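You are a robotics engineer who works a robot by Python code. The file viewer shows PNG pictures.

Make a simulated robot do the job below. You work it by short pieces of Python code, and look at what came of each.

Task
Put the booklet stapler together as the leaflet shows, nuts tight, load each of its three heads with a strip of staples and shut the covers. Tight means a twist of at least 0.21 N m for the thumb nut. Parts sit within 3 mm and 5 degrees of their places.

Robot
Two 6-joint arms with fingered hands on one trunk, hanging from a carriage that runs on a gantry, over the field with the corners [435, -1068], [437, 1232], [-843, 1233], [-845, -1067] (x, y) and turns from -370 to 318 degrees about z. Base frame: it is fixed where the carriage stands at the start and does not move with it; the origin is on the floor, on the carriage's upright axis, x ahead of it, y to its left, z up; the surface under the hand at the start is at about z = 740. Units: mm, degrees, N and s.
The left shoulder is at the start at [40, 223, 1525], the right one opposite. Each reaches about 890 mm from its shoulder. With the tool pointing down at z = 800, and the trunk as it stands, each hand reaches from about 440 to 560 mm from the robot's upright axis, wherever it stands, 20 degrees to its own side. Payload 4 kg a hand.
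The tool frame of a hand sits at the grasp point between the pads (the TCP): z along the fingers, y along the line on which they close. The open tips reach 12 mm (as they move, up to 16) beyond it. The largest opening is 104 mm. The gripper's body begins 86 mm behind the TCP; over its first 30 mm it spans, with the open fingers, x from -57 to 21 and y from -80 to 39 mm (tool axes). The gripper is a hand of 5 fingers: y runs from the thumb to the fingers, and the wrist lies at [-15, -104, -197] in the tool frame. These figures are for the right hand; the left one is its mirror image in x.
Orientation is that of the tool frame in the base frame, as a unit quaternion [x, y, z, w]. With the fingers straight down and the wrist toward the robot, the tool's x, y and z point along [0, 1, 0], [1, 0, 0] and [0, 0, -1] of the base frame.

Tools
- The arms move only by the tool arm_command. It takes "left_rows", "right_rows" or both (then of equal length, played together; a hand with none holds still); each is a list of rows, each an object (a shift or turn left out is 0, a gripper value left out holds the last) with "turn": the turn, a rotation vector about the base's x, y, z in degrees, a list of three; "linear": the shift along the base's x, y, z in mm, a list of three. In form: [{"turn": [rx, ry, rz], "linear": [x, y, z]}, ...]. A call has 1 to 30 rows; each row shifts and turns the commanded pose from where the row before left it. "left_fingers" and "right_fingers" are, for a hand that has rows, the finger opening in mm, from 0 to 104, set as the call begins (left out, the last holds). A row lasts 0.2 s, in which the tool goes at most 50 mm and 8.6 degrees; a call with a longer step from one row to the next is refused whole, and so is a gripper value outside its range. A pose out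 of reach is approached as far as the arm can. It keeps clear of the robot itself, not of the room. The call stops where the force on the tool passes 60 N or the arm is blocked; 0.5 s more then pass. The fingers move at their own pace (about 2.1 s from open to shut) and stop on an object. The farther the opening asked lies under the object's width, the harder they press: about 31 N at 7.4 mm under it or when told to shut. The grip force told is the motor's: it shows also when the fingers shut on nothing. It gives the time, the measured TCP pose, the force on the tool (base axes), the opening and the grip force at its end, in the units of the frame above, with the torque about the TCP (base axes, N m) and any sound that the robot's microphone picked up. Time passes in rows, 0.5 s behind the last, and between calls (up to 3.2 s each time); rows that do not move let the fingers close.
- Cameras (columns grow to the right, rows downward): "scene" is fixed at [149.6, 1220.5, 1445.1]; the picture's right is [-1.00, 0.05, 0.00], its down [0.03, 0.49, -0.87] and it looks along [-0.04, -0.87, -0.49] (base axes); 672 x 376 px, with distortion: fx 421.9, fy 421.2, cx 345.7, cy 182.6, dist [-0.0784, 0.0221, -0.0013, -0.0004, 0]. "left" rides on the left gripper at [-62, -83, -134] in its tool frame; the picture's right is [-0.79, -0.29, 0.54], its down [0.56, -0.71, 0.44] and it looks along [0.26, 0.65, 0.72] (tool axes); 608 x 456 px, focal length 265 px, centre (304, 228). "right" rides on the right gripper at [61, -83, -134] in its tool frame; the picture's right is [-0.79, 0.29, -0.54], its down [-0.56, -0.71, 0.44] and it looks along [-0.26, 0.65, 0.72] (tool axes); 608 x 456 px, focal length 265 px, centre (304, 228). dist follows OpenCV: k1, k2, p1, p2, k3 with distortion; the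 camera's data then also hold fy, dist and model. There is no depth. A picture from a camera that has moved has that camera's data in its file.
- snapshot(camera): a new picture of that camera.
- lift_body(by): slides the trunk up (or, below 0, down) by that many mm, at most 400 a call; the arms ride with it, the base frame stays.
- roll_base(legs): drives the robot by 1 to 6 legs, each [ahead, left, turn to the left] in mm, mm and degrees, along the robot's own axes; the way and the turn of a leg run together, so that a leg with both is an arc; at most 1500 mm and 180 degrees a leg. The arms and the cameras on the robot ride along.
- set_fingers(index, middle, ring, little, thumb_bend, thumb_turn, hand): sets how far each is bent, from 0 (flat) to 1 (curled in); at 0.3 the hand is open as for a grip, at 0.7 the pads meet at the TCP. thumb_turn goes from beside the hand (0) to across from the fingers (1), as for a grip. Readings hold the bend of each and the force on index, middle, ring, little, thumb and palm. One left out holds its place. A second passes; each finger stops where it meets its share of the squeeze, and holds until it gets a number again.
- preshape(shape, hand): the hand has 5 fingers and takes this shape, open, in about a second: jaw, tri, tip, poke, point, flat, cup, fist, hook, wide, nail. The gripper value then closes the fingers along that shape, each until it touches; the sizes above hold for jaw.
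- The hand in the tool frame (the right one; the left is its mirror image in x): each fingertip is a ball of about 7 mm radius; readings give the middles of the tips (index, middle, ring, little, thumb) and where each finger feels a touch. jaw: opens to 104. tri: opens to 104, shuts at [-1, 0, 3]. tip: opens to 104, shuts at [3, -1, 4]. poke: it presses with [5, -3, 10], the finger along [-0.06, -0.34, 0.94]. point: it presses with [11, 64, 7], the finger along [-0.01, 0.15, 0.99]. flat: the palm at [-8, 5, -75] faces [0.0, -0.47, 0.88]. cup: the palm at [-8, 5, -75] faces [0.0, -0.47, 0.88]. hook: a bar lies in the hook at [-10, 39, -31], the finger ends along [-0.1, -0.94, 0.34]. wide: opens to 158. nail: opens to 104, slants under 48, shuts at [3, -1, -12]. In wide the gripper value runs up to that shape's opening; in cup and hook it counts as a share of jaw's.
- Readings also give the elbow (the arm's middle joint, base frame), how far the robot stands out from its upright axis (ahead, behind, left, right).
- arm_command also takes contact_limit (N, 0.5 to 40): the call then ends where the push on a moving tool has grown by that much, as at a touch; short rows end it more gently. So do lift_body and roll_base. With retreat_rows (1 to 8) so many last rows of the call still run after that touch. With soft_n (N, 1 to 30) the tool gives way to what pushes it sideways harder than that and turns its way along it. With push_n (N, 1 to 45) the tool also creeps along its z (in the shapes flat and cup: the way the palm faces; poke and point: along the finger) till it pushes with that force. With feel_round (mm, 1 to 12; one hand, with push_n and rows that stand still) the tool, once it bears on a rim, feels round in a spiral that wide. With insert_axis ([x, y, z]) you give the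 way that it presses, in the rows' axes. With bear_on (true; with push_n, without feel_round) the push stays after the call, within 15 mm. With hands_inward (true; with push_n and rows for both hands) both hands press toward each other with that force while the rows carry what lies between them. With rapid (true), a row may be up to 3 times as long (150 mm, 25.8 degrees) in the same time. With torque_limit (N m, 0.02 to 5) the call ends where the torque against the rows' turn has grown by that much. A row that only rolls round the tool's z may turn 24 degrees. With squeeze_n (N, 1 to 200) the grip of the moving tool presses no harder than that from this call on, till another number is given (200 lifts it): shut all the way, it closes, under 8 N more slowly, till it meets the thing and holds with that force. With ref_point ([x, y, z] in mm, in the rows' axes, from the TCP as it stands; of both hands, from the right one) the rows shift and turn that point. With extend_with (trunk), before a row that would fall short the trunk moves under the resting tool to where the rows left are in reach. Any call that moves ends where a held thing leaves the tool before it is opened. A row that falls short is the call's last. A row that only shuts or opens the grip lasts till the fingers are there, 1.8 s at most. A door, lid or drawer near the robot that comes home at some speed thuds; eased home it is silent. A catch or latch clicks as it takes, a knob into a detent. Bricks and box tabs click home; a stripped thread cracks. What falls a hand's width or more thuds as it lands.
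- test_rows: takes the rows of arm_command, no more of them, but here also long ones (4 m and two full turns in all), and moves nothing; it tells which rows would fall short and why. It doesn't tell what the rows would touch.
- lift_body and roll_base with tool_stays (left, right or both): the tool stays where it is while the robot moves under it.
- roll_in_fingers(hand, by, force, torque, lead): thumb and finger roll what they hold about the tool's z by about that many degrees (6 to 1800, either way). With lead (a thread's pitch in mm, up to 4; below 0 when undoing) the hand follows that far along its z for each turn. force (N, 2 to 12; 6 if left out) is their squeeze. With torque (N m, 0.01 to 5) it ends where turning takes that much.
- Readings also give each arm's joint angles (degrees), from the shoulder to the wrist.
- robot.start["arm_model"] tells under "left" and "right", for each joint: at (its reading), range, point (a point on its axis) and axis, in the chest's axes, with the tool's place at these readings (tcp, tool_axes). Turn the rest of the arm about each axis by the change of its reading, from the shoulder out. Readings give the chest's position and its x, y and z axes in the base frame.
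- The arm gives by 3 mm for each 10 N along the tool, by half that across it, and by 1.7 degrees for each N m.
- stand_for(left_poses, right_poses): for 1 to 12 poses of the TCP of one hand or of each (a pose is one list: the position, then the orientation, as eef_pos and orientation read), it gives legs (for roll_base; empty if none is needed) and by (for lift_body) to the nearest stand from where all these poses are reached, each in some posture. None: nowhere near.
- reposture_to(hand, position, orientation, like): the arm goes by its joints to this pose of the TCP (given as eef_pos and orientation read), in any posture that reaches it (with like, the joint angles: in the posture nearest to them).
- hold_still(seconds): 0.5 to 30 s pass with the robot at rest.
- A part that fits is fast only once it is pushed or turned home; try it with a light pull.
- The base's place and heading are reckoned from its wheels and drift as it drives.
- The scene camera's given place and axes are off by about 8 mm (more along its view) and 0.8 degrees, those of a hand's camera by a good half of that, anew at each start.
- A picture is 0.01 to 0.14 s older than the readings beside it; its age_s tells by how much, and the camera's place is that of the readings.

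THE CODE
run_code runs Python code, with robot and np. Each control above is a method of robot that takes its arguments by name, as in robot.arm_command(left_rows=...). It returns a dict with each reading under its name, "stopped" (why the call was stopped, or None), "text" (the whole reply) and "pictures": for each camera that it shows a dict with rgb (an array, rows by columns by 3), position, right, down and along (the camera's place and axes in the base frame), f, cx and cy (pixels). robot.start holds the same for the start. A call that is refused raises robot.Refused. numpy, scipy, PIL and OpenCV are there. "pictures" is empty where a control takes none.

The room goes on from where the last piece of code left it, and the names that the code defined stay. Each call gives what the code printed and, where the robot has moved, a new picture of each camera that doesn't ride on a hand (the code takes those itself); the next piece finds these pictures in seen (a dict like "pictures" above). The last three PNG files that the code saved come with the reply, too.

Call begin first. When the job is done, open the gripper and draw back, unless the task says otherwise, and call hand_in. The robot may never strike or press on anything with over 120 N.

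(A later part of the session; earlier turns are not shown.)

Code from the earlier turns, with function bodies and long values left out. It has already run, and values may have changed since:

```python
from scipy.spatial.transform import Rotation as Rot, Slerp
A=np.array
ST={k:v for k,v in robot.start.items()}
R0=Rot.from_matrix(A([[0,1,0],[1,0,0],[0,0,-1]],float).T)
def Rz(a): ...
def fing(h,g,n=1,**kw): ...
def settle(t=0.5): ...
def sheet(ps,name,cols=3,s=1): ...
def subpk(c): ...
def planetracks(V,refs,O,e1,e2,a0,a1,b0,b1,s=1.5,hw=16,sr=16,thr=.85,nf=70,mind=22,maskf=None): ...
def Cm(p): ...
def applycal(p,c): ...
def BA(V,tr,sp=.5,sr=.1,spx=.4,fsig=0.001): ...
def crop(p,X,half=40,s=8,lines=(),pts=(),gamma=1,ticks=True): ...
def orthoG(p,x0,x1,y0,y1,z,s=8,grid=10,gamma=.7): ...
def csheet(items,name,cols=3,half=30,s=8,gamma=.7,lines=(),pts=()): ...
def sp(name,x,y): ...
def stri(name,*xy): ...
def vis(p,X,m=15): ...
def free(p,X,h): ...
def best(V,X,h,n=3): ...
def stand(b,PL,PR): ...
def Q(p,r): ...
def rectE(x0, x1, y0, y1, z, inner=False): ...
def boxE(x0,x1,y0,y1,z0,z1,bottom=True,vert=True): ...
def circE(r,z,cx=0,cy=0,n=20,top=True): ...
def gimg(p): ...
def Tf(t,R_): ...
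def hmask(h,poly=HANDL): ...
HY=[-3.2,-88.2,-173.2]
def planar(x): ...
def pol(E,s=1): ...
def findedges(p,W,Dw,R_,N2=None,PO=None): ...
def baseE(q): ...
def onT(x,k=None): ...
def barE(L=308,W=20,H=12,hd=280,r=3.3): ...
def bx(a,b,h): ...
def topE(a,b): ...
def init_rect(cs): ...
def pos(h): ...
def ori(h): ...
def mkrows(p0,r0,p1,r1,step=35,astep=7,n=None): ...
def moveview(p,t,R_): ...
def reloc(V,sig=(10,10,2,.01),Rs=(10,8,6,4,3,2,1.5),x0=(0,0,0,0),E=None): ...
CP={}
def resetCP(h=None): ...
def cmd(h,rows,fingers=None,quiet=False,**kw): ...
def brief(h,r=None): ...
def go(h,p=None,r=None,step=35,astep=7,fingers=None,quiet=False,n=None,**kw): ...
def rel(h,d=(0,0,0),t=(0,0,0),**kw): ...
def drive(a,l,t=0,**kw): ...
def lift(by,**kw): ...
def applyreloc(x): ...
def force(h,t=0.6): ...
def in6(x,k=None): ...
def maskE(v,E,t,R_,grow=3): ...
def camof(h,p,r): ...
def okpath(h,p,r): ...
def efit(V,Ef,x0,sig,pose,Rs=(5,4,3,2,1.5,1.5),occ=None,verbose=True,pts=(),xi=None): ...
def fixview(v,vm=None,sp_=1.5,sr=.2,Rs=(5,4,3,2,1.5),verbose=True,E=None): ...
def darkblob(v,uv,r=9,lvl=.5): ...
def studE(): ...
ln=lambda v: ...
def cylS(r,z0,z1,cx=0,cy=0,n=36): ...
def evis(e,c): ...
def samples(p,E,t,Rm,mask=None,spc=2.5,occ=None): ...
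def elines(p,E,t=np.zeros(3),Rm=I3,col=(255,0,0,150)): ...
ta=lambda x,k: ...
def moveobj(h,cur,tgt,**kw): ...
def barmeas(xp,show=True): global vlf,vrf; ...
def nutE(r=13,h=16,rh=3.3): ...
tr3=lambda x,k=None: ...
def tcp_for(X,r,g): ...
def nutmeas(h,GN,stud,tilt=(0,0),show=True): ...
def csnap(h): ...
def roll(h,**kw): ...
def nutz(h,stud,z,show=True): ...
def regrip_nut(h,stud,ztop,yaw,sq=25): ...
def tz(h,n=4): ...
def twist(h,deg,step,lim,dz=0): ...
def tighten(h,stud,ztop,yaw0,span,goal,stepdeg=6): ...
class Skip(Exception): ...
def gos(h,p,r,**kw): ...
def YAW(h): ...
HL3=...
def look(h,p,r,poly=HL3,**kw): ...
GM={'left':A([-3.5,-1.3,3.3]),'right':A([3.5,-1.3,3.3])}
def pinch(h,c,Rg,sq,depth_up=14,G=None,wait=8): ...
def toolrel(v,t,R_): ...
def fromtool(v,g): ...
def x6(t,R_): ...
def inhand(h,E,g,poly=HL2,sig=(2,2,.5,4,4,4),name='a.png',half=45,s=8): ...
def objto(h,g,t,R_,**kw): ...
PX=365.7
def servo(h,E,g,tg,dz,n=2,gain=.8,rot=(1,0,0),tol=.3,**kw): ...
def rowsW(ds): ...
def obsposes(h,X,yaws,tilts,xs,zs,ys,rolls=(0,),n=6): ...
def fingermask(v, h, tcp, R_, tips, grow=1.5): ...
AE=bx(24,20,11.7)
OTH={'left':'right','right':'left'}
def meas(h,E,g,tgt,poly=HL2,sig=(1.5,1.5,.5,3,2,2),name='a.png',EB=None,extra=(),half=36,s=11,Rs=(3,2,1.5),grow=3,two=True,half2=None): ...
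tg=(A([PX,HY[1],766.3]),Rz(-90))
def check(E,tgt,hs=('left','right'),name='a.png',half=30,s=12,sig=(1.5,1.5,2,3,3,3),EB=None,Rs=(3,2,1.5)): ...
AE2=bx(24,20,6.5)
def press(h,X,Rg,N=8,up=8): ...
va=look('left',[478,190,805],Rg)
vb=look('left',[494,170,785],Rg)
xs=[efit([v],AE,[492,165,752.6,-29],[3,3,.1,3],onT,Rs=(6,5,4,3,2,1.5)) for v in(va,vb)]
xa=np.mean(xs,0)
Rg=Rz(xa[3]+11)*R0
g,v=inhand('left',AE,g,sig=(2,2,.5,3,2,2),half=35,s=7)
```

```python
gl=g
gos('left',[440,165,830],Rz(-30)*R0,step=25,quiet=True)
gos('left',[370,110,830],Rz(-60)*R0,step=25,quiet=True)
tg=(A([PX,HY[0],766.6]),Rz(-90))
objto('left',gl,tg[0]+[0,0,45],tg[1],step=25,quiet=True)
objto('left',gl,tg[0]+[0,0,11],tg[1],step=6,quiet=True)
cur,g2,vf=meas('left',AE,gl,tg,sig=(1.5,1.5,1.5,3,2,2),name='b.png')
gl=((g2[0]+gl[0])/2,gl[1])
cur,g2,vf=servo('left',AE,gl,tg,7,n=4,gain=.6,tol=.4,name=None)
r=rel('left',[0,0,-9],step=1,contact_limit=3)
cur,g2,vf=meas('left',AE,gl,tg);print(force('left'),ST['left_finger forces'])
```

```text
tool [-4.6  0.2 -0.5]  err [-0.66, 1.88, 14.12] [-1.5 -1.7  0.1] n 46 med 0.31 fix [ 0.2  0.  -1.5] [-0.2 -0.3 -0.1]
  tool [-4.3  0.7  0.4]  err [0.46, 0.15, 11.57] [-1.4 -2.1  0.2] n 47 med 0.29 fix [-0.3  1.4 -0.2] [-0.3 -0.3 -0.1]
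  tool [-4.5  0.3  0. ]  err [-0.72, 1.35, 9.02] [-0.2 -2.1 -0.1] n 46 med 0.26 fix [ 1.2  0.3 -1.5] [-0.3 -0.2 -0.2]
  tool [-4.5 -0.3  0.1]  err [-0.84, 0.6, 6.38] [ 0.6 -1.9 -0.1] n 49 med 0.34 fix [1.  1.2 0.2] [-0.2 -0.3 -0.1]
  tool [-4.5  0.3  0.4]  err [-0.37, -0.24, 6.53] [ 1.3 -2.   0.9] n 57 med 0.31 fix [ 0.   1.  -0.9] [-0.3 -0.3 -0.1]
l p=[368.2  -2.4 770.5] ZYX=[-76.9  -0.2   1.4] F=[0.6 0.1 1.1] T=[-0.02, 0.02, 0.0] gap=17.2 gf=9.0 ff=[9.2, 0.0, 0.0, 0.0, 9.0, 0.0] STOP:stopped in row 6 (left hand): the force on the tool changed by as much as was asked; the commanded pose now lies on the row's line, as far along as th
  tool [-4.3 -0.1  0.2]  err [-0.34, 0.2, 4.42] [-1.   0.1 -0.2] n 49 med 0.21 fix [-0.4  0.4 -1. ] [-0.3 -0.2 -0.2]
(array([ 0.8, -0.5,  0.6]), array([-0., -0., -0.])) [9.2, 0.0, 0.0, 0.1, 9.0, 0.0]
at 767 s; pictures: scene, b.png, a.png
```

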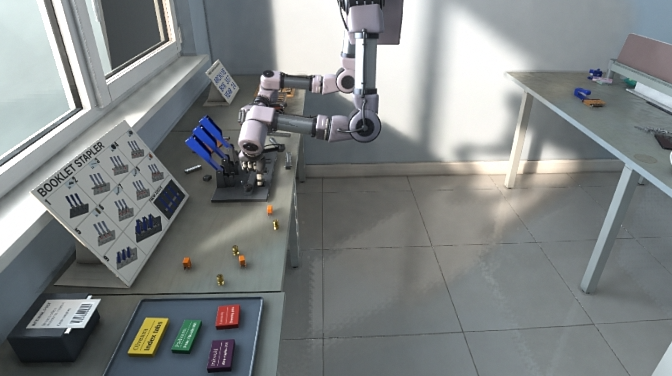

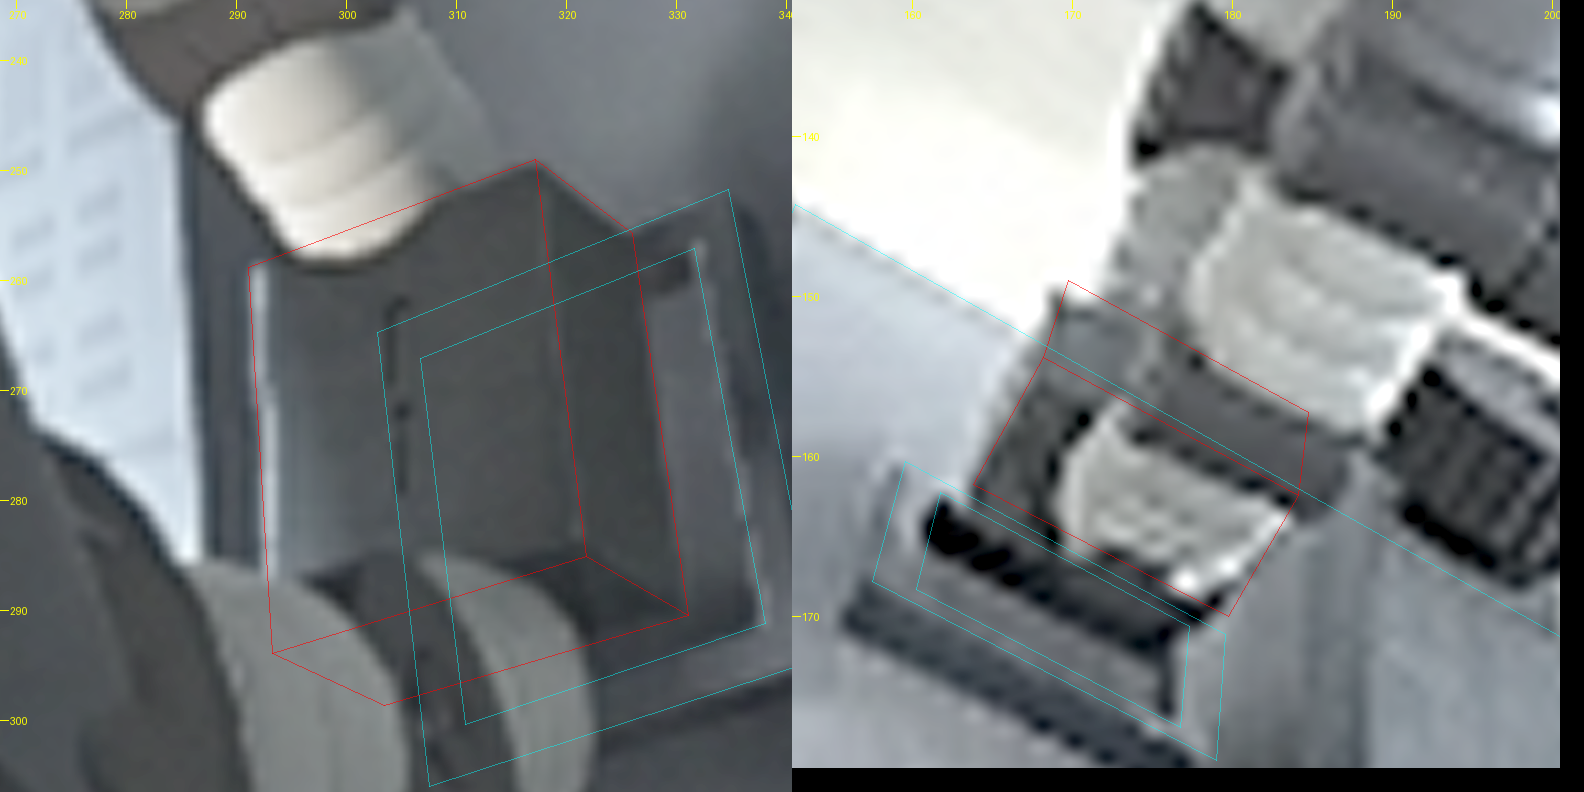

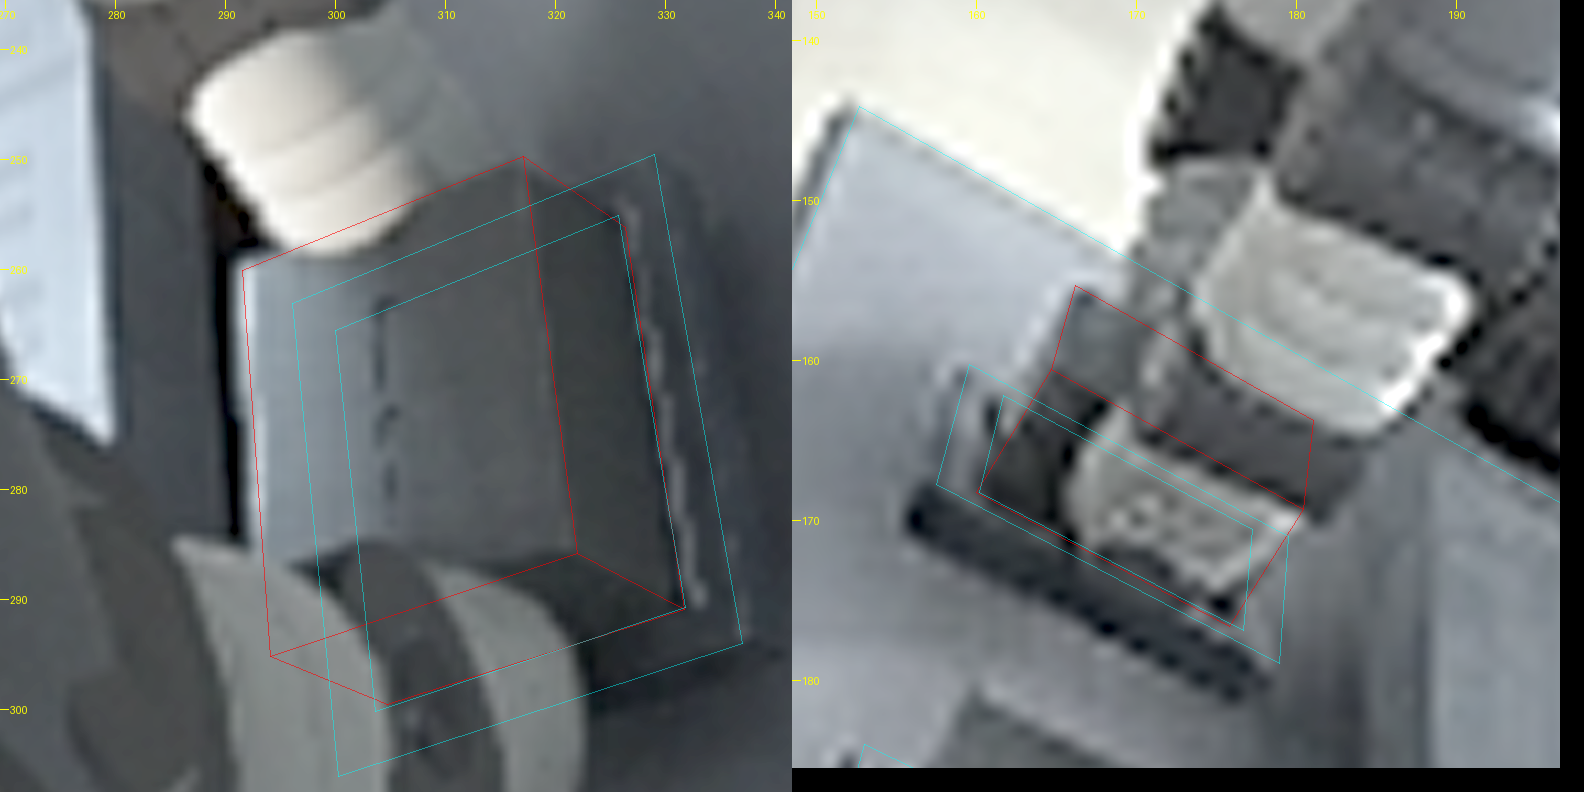

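```python
def circle(h,rad,N=2.5,n=12,c=(0,0),sx=1,sy=1,**kw):
    a=np.linspace(0,2*np.pi,n+1);P=np.stack([c[0]+sx*rad*np.cos(a),c[1]+sy*rad*np.sin(a),0*a],1)
    P=np.vstack([[0,0,0],P,[c[0],c[1],0]]);ds=list(np.diff(P,axis=0))+[[0,0,0]]*3
    return cmd(h,rowsW(ds),push_n=N,**kw)
r=circle('left',0.7,c=(.4,-.2))
cur,g2,vf=meas('left',AE,gl,tg);print(force('left'),ST['left_finger forces'])
```

```text
l p=[369.7  -2.  768.3] ZYX=[-76.9  -0.2   1.4] F=[-0.6 -0.2  3.5] T=[-0.04, 0.03, 0.01] gap=17.1 gf=9.3 ff=[11.1, 0.0, 0.0, 0.0, 9.1, 0.1]
  tool [-4.6  0.3  0.1]  err [0.29, -0.42, 2.26] [-1.2 -0.4 -1.1] n 53 med 0.32 fix [ 0.5  0.2 -0.2] [-0.2 -0.2 -0.2]
(array([ 0.4, -0.5,  1.8]), array([-0.,  0.,  0.])) [11.2, 0.1, 0.1, 0.1, 9.0, 0.1]
at 772 s; pictures: scene, a.png
```

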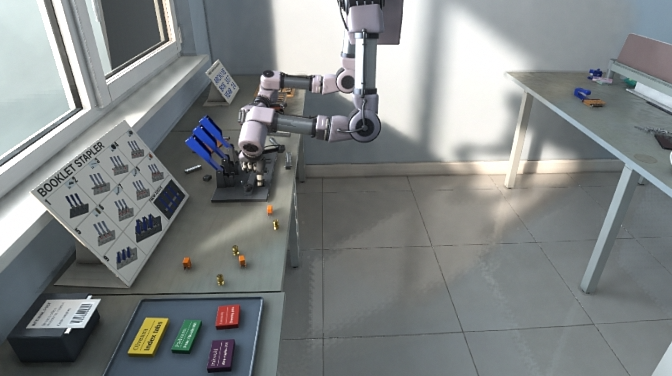

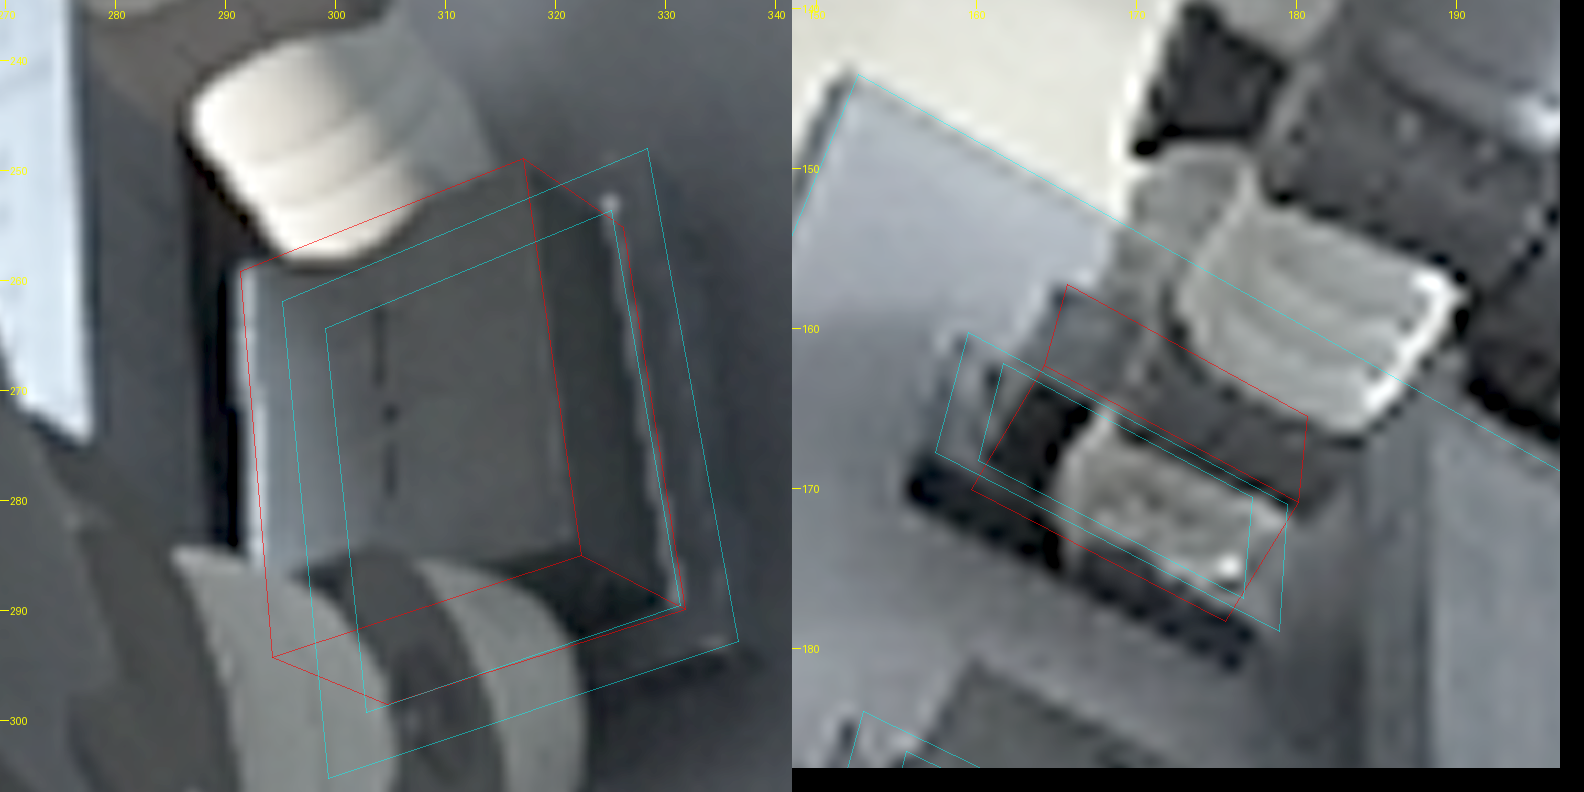

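```python
rel('left',[0,0,.7],quiet=True)
fing('left',34,4,quiet=True)
rel('left',[0,0,25],step=5,quiet=True)
press('left',[PX,HY[0],767],Rz(-79)*R0)
fing('left',40,5,quiet=True)
c=check(AE2,tg,name='a.png',s=9)
```

```text
l p=[368.7  -3.2 776.1] ZYX=[-79.    0.1   0.4] F=[-1.4  0.5  6.6] T=[0.0, 0.05, -0.04] gap=9.3 gf=5.4 ff=[6.6, 0.0, 0.0, 0.1, 6.4, 0.1]
touch z 766.1 pressed z 765.1
check err [-0.54, 0.77, 0.57] [-1.3 -2.6  0.8] n 52 med 0.26
at 788 s; pictures: scene, a.png
```

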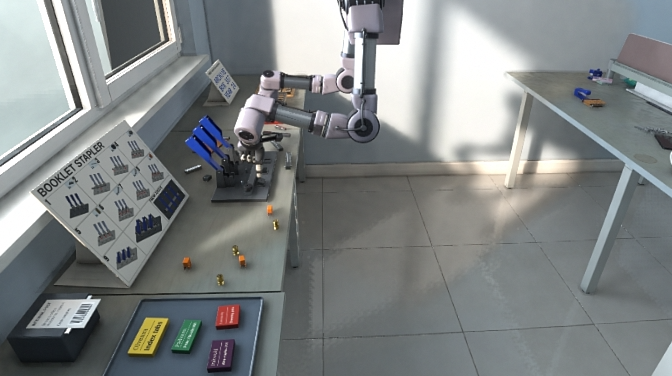

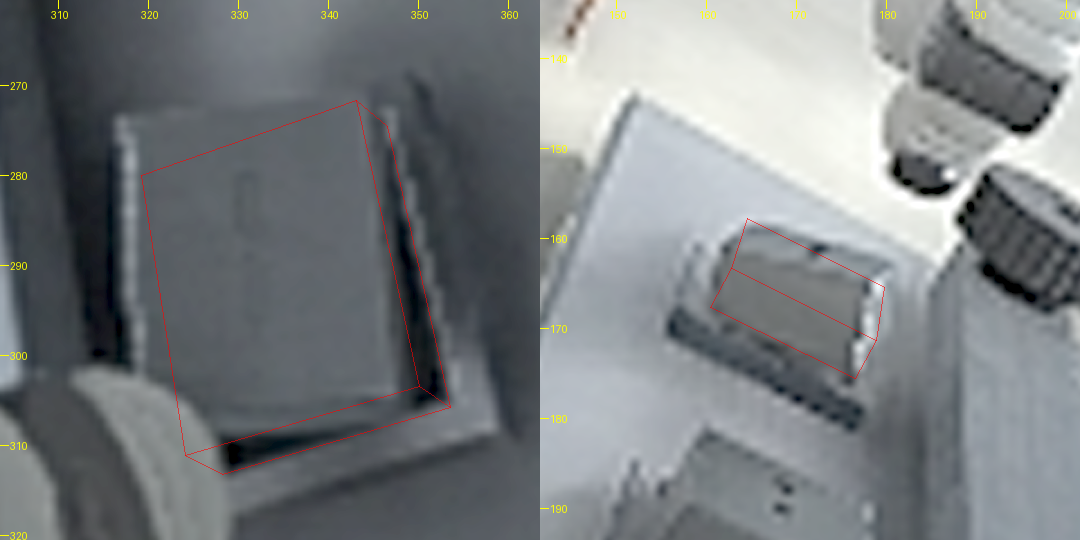

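```python
va=look('left',[350,10,800],Rz(-50)*R0)
va=fixview(va,maskE(va,AE,*tg,6))
V=check.V+[va]
csheet([(v,(PX,HY[0],764)) for v in V],'b.png',3,30,10,gamma=.6)
```

```text
fix left [-0.04, 0.99, -1.59, -0.2, -0.07, -0.02] at mid [ 0.1  0.3 -1. ] n 217 med 0.23
at 790 s; pictures: scene, b.png
```

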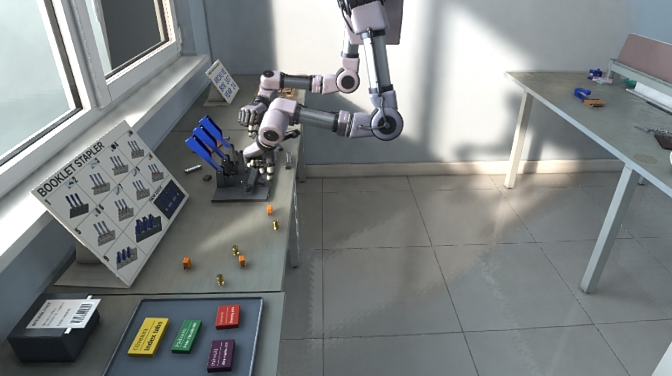

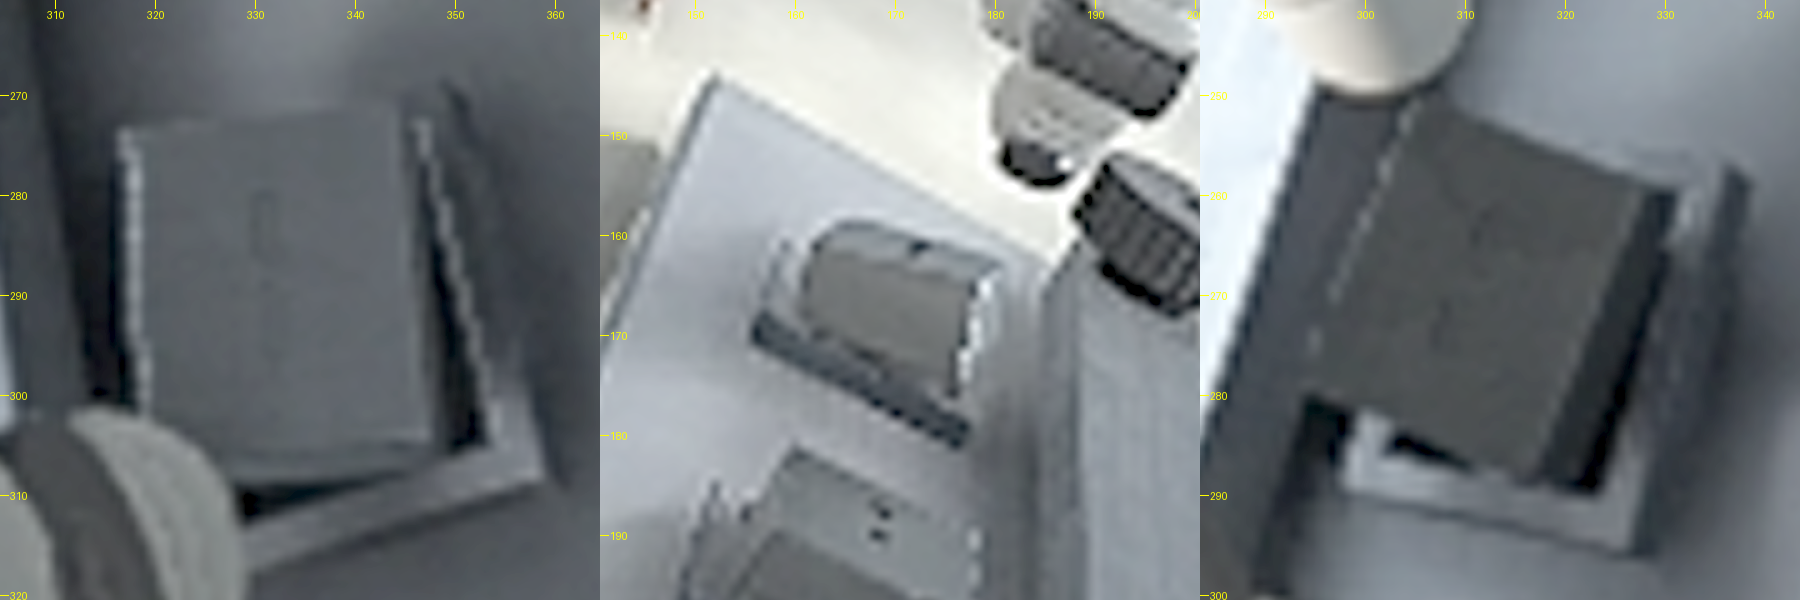

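```python
def PT(name,k,P,x,y,sg=.6):
    p,u,w=sp(name,x,y);return (k,A(P,float),A([u,w]),sg)
# object frame at yaw -90: +x_obj = -y world, +y_obj = +x world
pts=[PT('b.png',0,(12,10,0),118,127),PT('b.png',0,(12,-10,0),403,100),PT('b.png',0,(-12,-10,0),432,440),PT('b.png',2,(12,-10,0),1642,182),PT('b.png',2,(-12,-10,0),1535,482),PT('b.png',2,(-12,10,0),1300,392),PT('b.png',1,(12,10,0),980,275,1),PT('b.png',1,(12,-10,0),835,235,1)]
x=efit(V,topE(24,20),[PX,HY[0],769,-100,0,0],[4,4,4,15,15,15],in6,pts=pts,Rs=(1.5,1.5))
t,R_=in6(x);print(R_.apply([[12,10,-12],[12,-10,-12],[-12,10,-12],[-12,-10,-12]])+t)
sheet([crop(v,t,30,8,elines(v,AE,t,R_),gamma=.6) for v in V],'a.png',3)
```

```text
fit [364.31, -2.79, 771.66, -100.35, -6.99, 20.4] sd [0.21, 0.17, 0.33, 0.99, 1.72, 2.24] n 69 / 72 med 0.26 pt [[0.4, 0.2], [-0.7, 0.0], [0.3, 0.3], [0.5, -0.4], [-0.1, 0.4], [-0.4, -0.4], [1.3, 0.4], [-1.6, 0.1]]
[[375.3 -17.9 765.4]
 [356.7 -15.3 758.5]
 [379.6   5.6 762.5]
 [361.    8.1 755.6]]
at 790 s; pictures: a.png
```

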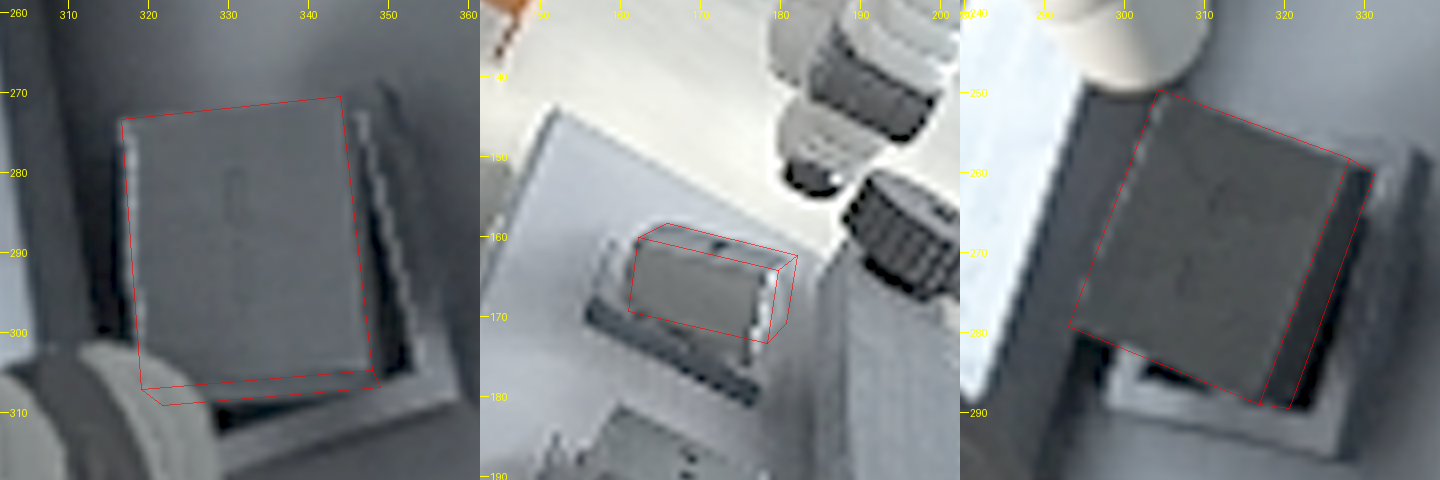

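```python
Ro=Rot.from_euler('ZYX',[-100.3,-4,17],degrees=True);to=A([364.3,-2.8,771.4])
Rg=Ro*Rz(11)*R0
fing('left',38,2,quiet=True)
c=to+Ro.apply([0,0,-1.8])
gos('left',tcp_for(c+[0,0,35],Rg,GM['left']),Rg,step=12,quiet=True)
settle();v=csnap('left');vf=fixview(v,maskE(v,AE,to,Ro,4));rel('left',vf['fix']*[1,1,0]*0,quiet=True)
off=vf['fix']*.7
pinch('left',c+off,Rg,9,depth_up=12)
g=(Rg.inv().apply(to+off-CP['left'][0]),Rg.inv()*Ro)
rel('left',[0,0,14],step=2)
tg=(A([PX,HY[0],766.6]),Rz(-90))
objto('left',g,tg[0]+[0,0,16],tg[1],step=5,astep=4,quiet=True)
cur,g2,vf=meas('left',AE,g,tg,sig=(2,2,1.5,5,6,8),Rs=(5,4,3,2,1.5))
```

```text
fix left [0.5, 0.58, -1.25, -0.04, 0.0, 0.11] at mid [ 0.8  0.7 -1.1] n 148 med 0.24
l p=[366.8  -2.6 774.1] ZYX=[-89.9  -7.1  15.8] F=[ 0.   0.4 -0.4] T=[0.04, -0.01, -0.02] gap=18.5 gf=9.5 ff=[8.6, 0.1, 0.0, 0.0, 8.9, 0.1]
l p=[367.2  -2.6 787.3] ZYX=[-89.9  -7.1  15.7] F=[0.5 0.3 0.2] T=[-0.01, 0.0, -0.01] gap=18.5 gf=9.2 ff=[8.8, 0.1, 0.1, 0.0, 8.7, 0.0]
  tool [-3.6  0.   1.4]  err [0.44, -2.07, 16.31] [-0.4  1.   0.5] n 47 med 0.24 fix [ 0.1  1.1 -0.2] [-0.4 -0.2 -0.2]
at 803 s; pictures: scene, a.png
```

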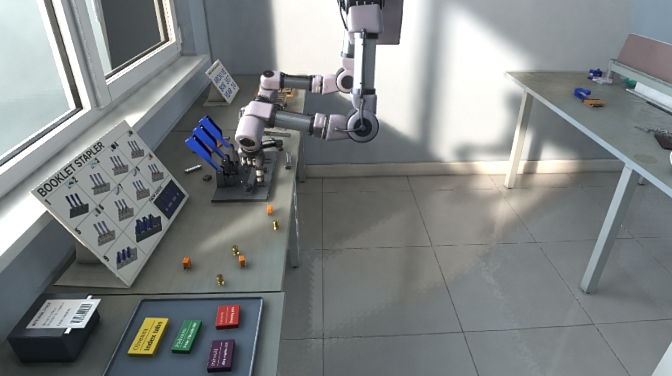

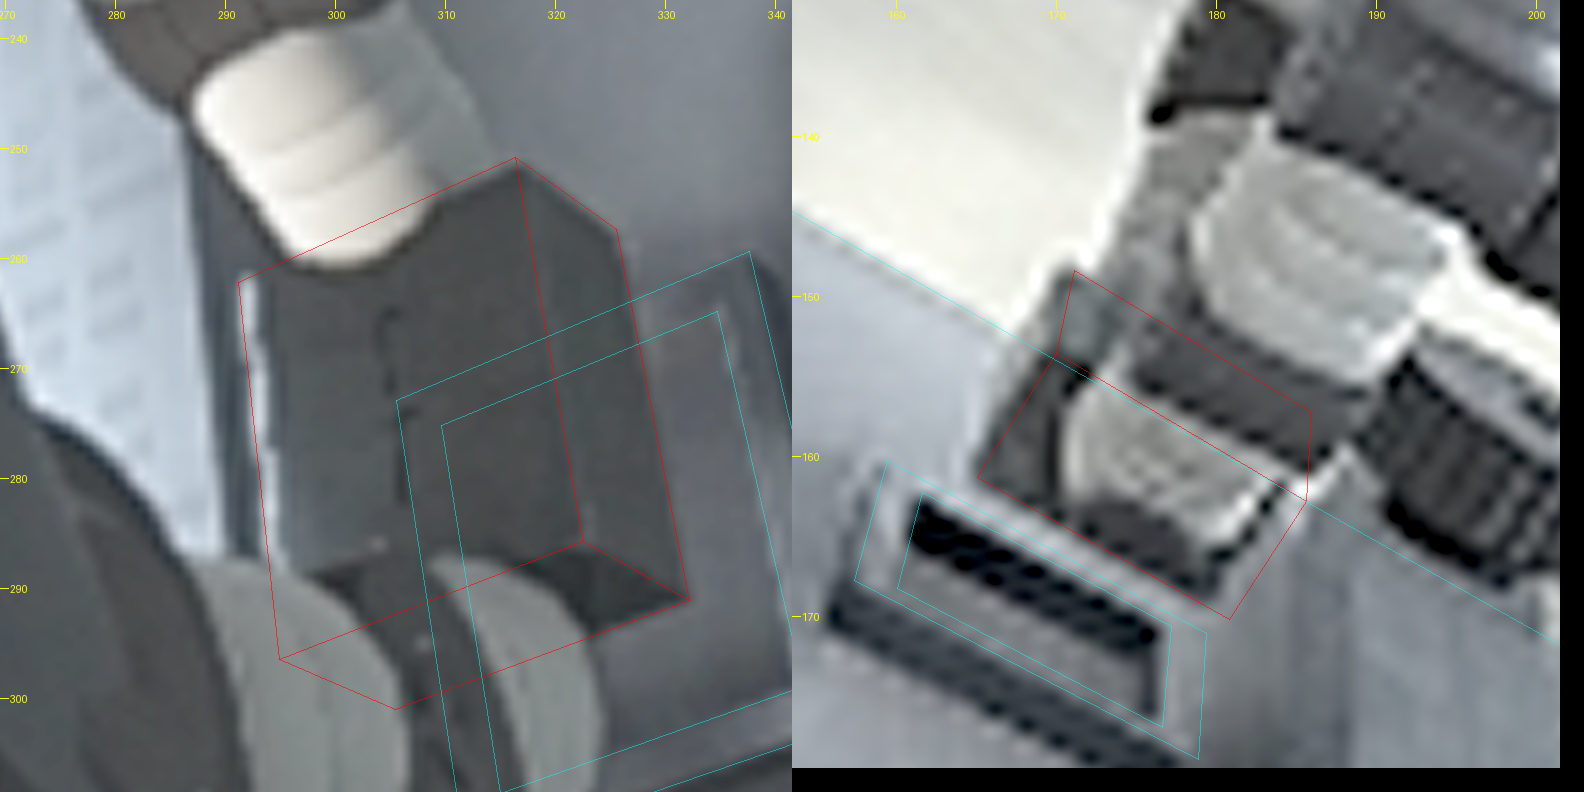

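```python
gl=((g2[0]*2+g[0])/3,g[1])
cur,g2,vf=servo('left',AE,gl,tg,7,n=4,gain=.7,tol=.4,name=None)
r=rel('left',[0,0,-9],step=1,contact_limit=3)
cur,g2,vf=meas('left',AE,gl,tg,name=None)
if cur[0][2]-tg[0][2]>3.2:
    e=cur[0]-tg[0];circle('left',.7,c=-e[:2])
cur,g2,vf=meas('left',AE,gl,tg,s=9);print(force('left'),ST['left_finger forces'])
```

```text
tool [-3.7  0.   1.5]  err [0.04, -2.06, 16.21] [-0.4 -0.4  0.3] n 42 med 0.23 fix [ 0.8  1.1 -0.2] [-0.3 -0.2 -0.2]
  tool [-3.9 -0.1  1.6]  err [0.09, 0.62, 7.94] [ 0.2 -1.5  0.9] n 50 med 0.3 fix [ 0.5  0.9 -0.5] [-0.3 -0.3 -0.1]
  tool [-3.6 -0.2  1.6]  err [0.42, 0.68, 6.69] [-0.6 -1.6  0.3] n 50 med 0.32 fix [-0.4  0.2  0. ] [-0.2 -0.2 -0.2]
  tool [-3.9 -0.6  1.8]  err [-0.48, -0.15, 6.89] [-0.3  2.1  1. ] n 52 med 0.19 fix [0.4 1.  0.1] [-0.2 -0.3 -0.1]
l p=[368.6  -2.9 770.4] ZYX=[-78.1   0.   -0.2] F=[ 0.8 -0.9  0.6] T=[-0.02, 0.0, -0.02] gap=17.9 gf=8.8 ff=[8.7, 0.0, 0.1, 0.0, 8.8, 0.0] STOP:stopped in row 8 (left hand): the force on the tool changed by as much as was asked; the commanded pose now lies on the row's line, as far along as th
  tool [-3.2  0.2  1.3]  err [0.5, -0.94, 3.13] [-0.2  1.3  0. ] n 48 med 0.25 fix [-0.   0.3 -0. ] [-0.3 -0.3 -0.2]
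  tool [-3.2 -0.   1.2]  err [0.42, -0.6, 3.32] [0.2 1.6 0.7] n 55 med 0.44 fix [-0.   0.2 -0.1] [-0.2 -0.3 -0.1]
(array([ 0.1, -0.7,  0.8]), array([-0.,  0.,  0.])) [9.1, 0.1, 0.0, 0.0, 8.9, 0.0]
at 811 s; pictures: scene, a.png
```

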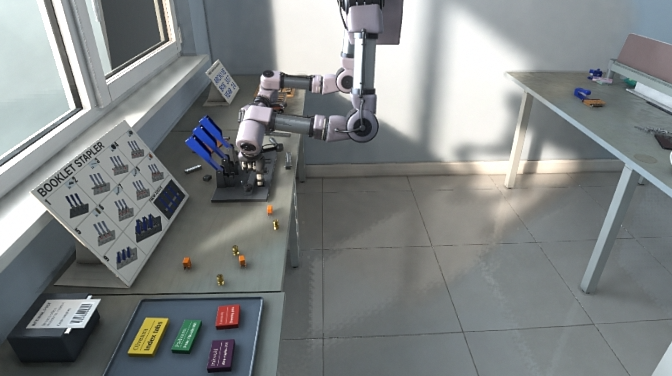

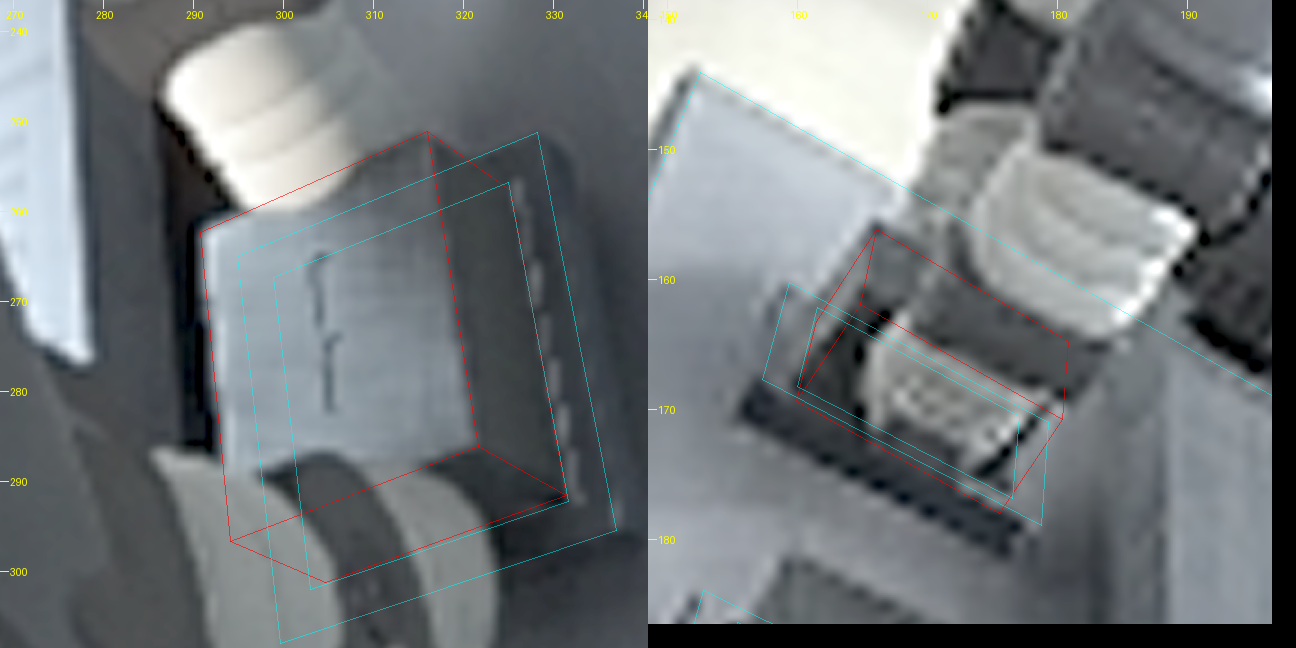

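```python
circle('left',.7,c=(-.3,.5))
cur,g2,vf=meas('left',AE,gl,tg,name=None);print(force('left'),ST['left_finger forces'])
if cur[0][2]-tg[0][2]<2.3:
    rel('left',[0,0,.6],quiet=True)
    fing('left',36,5)
    rel('left',[0,0,30],step=4,quiet=True)
    c=check(AE2,tg,name='a.png',s=9)
```

```text
l p=[368.6  -2.7 769.9] ZYX=[-78.1   0.   -0.1] F=[2.3 0.6 3.3] T=[0.02, 0.05, -0.04] gap=19.1 gf=8.5 ff=[9.2, 0.0, 0.0, 0.0, 9.3, 0.0]
  tool [-2.6  0.6  1.5]  err [1.69, -1.09, 2.64] [-0.3  2.6 -0.1] n 52 med 0.22 fix [-0.3  0.4 -0.2] [-0.7  0.4 -0.8]
(array([3.5, 0.5, 2.5]), array([-0.,  0., -0.])) [9.3, 0.1, 0.0, 0.0, 9.2, 0.0]
at 816 s; pictures: scene
```

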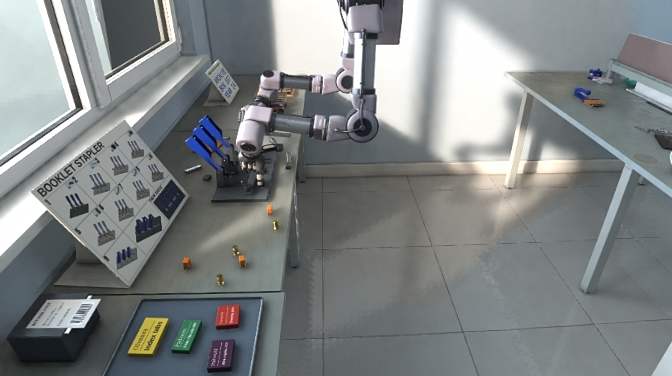

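```python
sheet([crop(meas.V[0],cur[0],32,12,gamma=.55),crop(meas.V[1],cur[0]-[0,0,5],16,24,gamma=.6)],'a.png',2)
print(ST['left_fingertips'],pos('left'),vf['tcp'])
```

```text
[[-6.8, 15.1, 4.1], [10.3, -1.3, -58.2], [27.0, -4.6, -65.5], [43.3, -7.7, -70.9], [-0.3, -18.2, 3.2]] [368.6  -2.7 769.9] [369.8  -3.1 770.7]
at 816 s; pictures: a.png
```

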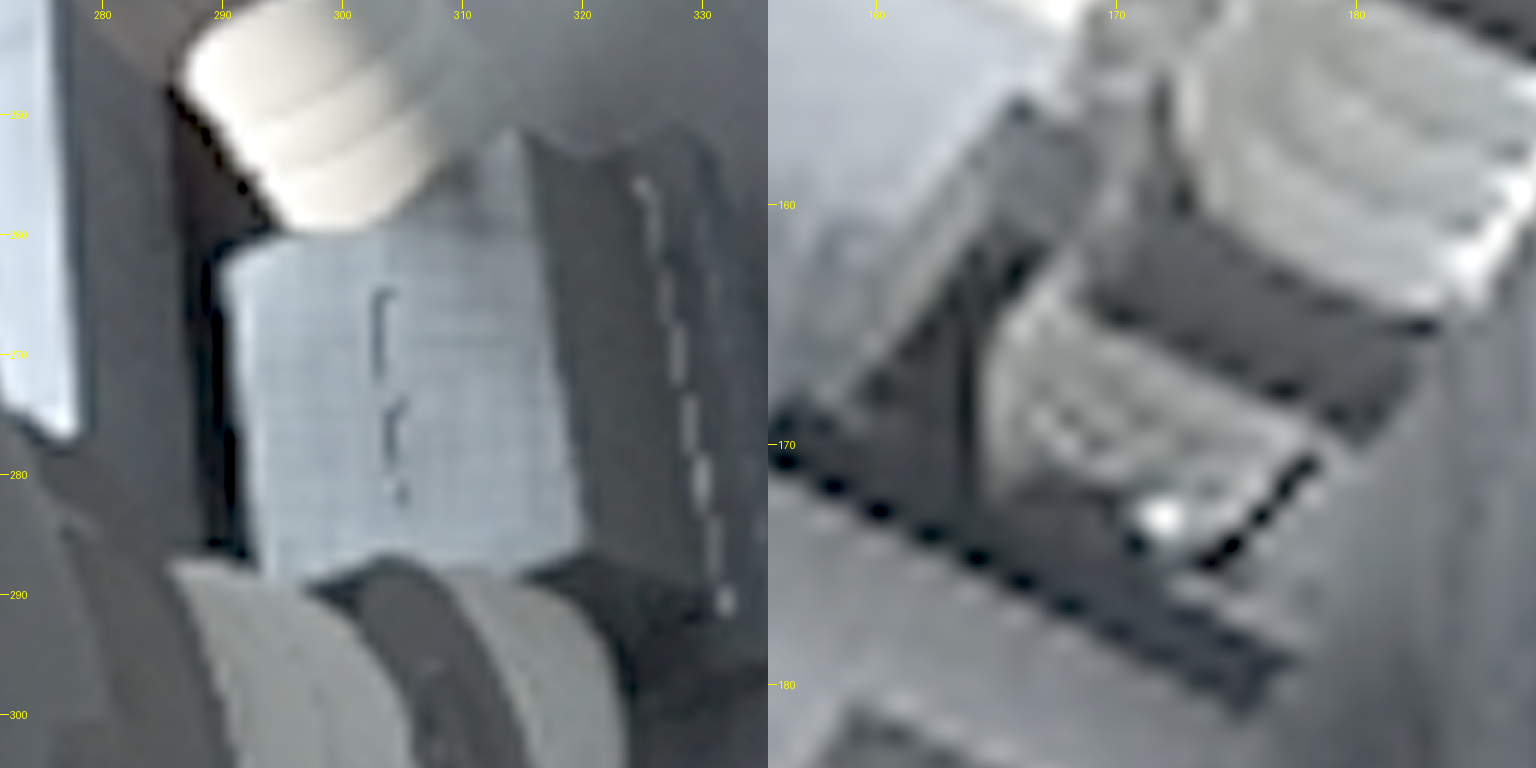

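```python
r=cmd('left',rowsW([[.3,0,0]]*5+[[0,0,0]]*6),push_n=2.5)
cur,g2,vf=meas('left',AE,gl,tg,s=9,sig=(1.5,1.5,.5,3,3,6));print(force('left'),ST['left_finger forces'])
```

```text
l p=[370.4  -3.3 769.6] ZYX=[-78.1   0.   -0.2] F=[ 1.8 -0.4  1.2] T=[-0.03, 0.01, -0.02] gap=19.1 gf=9.3 ff=[9.4, 0.0, 0.0, 0.0, 9.2, 0.0]
  tool [-2.9  0.2  1.1]  err [2.26, -0.53, 2.37] [-0.3  8.5  0.5] n 53 med 0.25 fix [ 0.2  0.  -0.1] [-0.6 -1.6  0.4]
(array([0.9, 0.2, 2.2]), array([-0.,  0., -0.])) [9.3, 0.0, 0.0, 0.0, 9.2, 0.1]
at 820 s; pictures: scene, a.png
```

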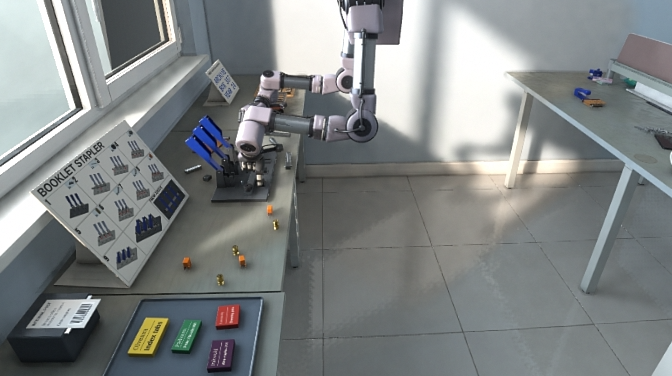

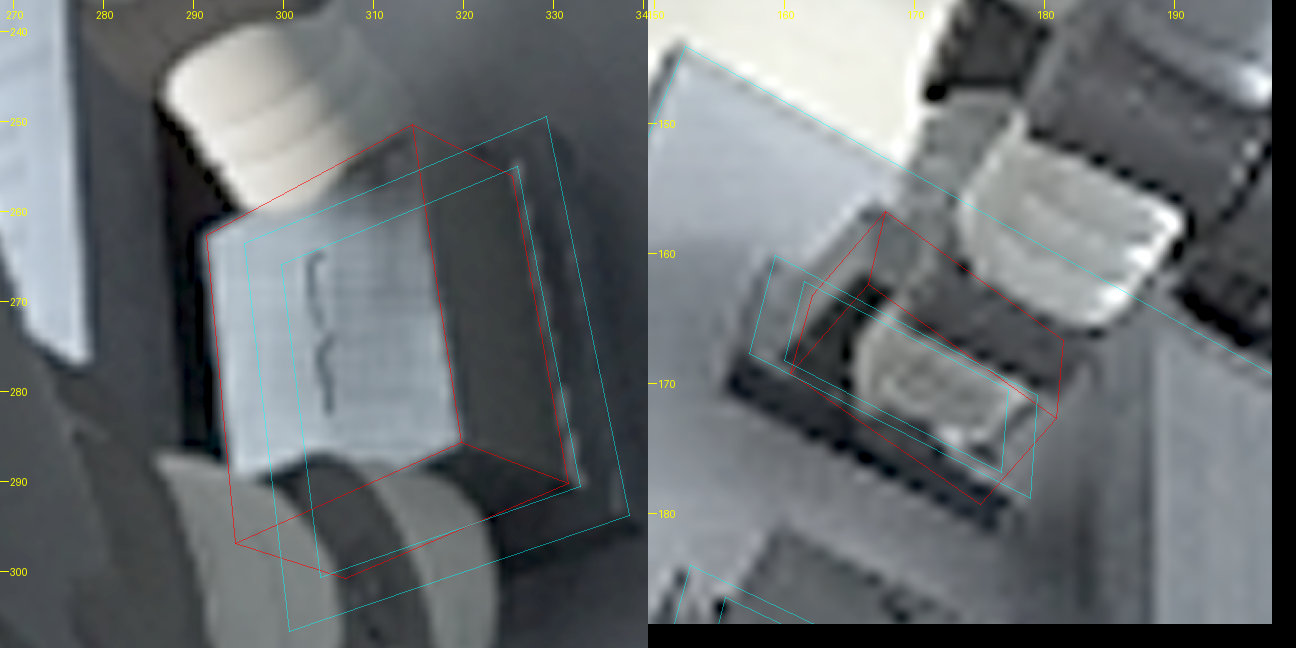

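```python
r=cmd('left',rowsW([[-.3,.05,0]]*7+[[0,0,0]]*6),push_n=2)
cur,g2,vf=meas('left',AE,(g2[0],g2[1]),tg,s=9,sig=(1.5,1.5,.5,3,3,8));print(force('left'),ST['left_finger forces'])
```

```text
l p=[368.7  -2.2 769.8] ZYX=[-77.9  -0.2  -0.1] F=[ 2.5 -3.3  1.9] T=[-0.02, -0.01, -0.02] gap=18.5 gf=9.2 ff=[10.3, 0.1, 0.0, 0.1, 8.4, 0.1]
  tool [-2.9  0.3  0.9]  err [0.55, -0.39, 3.43] [0.  3.9 0.6] n 51 med 0.09 fix [-0.4  0.4 -0.5] [-0.7  0.5 -0.8]
(array([ 2.8, -2.1,  2. ]), array([-0.,  0.,  0.])) [10.2, 0.0, 0.0, 0.0, 8.3, 0.0]
at 823 s; pictures: scene, a.png
```

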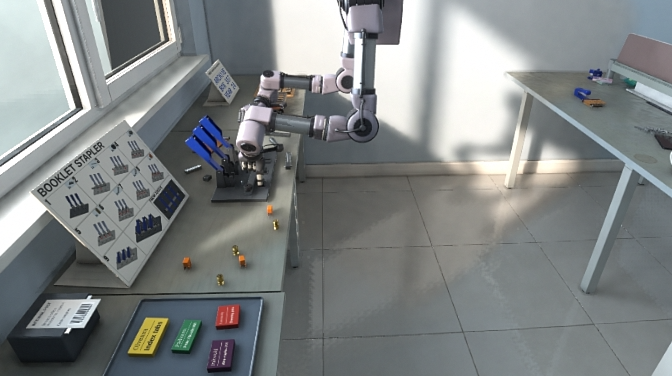

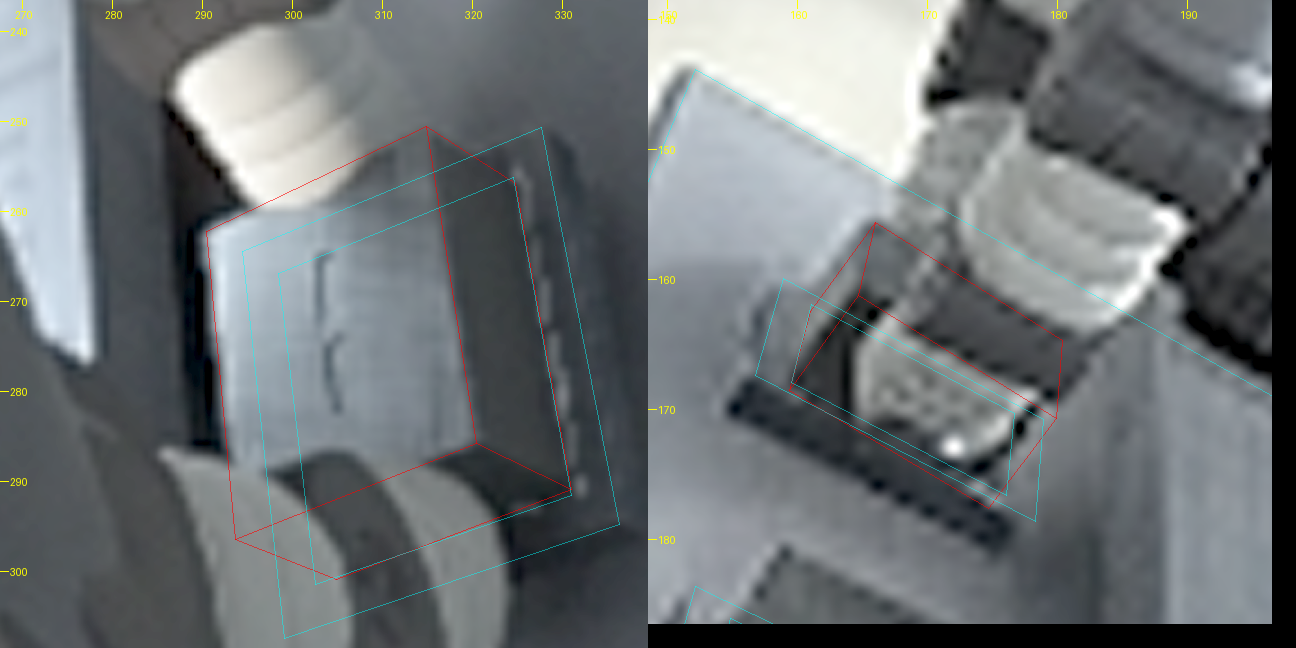

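```python
rel('left',[.7,-.5,.3],quiet=True);print(force('left'))
fing('left',36,5)
rel('left',[0,0,30],step=4,quiet=True)
c=check(AE2,tg,name='a.png',s=9)
```

```text
(array([ 2.7, -0.5,  0.9]), array([-0., -0., -0.]))
l p=[368.8  -1.7 769.7] ZYX=[-78.1  -0.1  -0.4] F=[-0.3 -0.1  0. ] T=[0.0, -0.03, 0.03] gap=35.4 gf=0.2 ff=[0.0, 0.1, 0.1, 0.0, 0.0, 0.0]
check err [-0.57, -0.49, 1.5] [ 0.5 -0.2  0.3] n 46 med 0.27
at 829 s; pictures: scene, a.png
```

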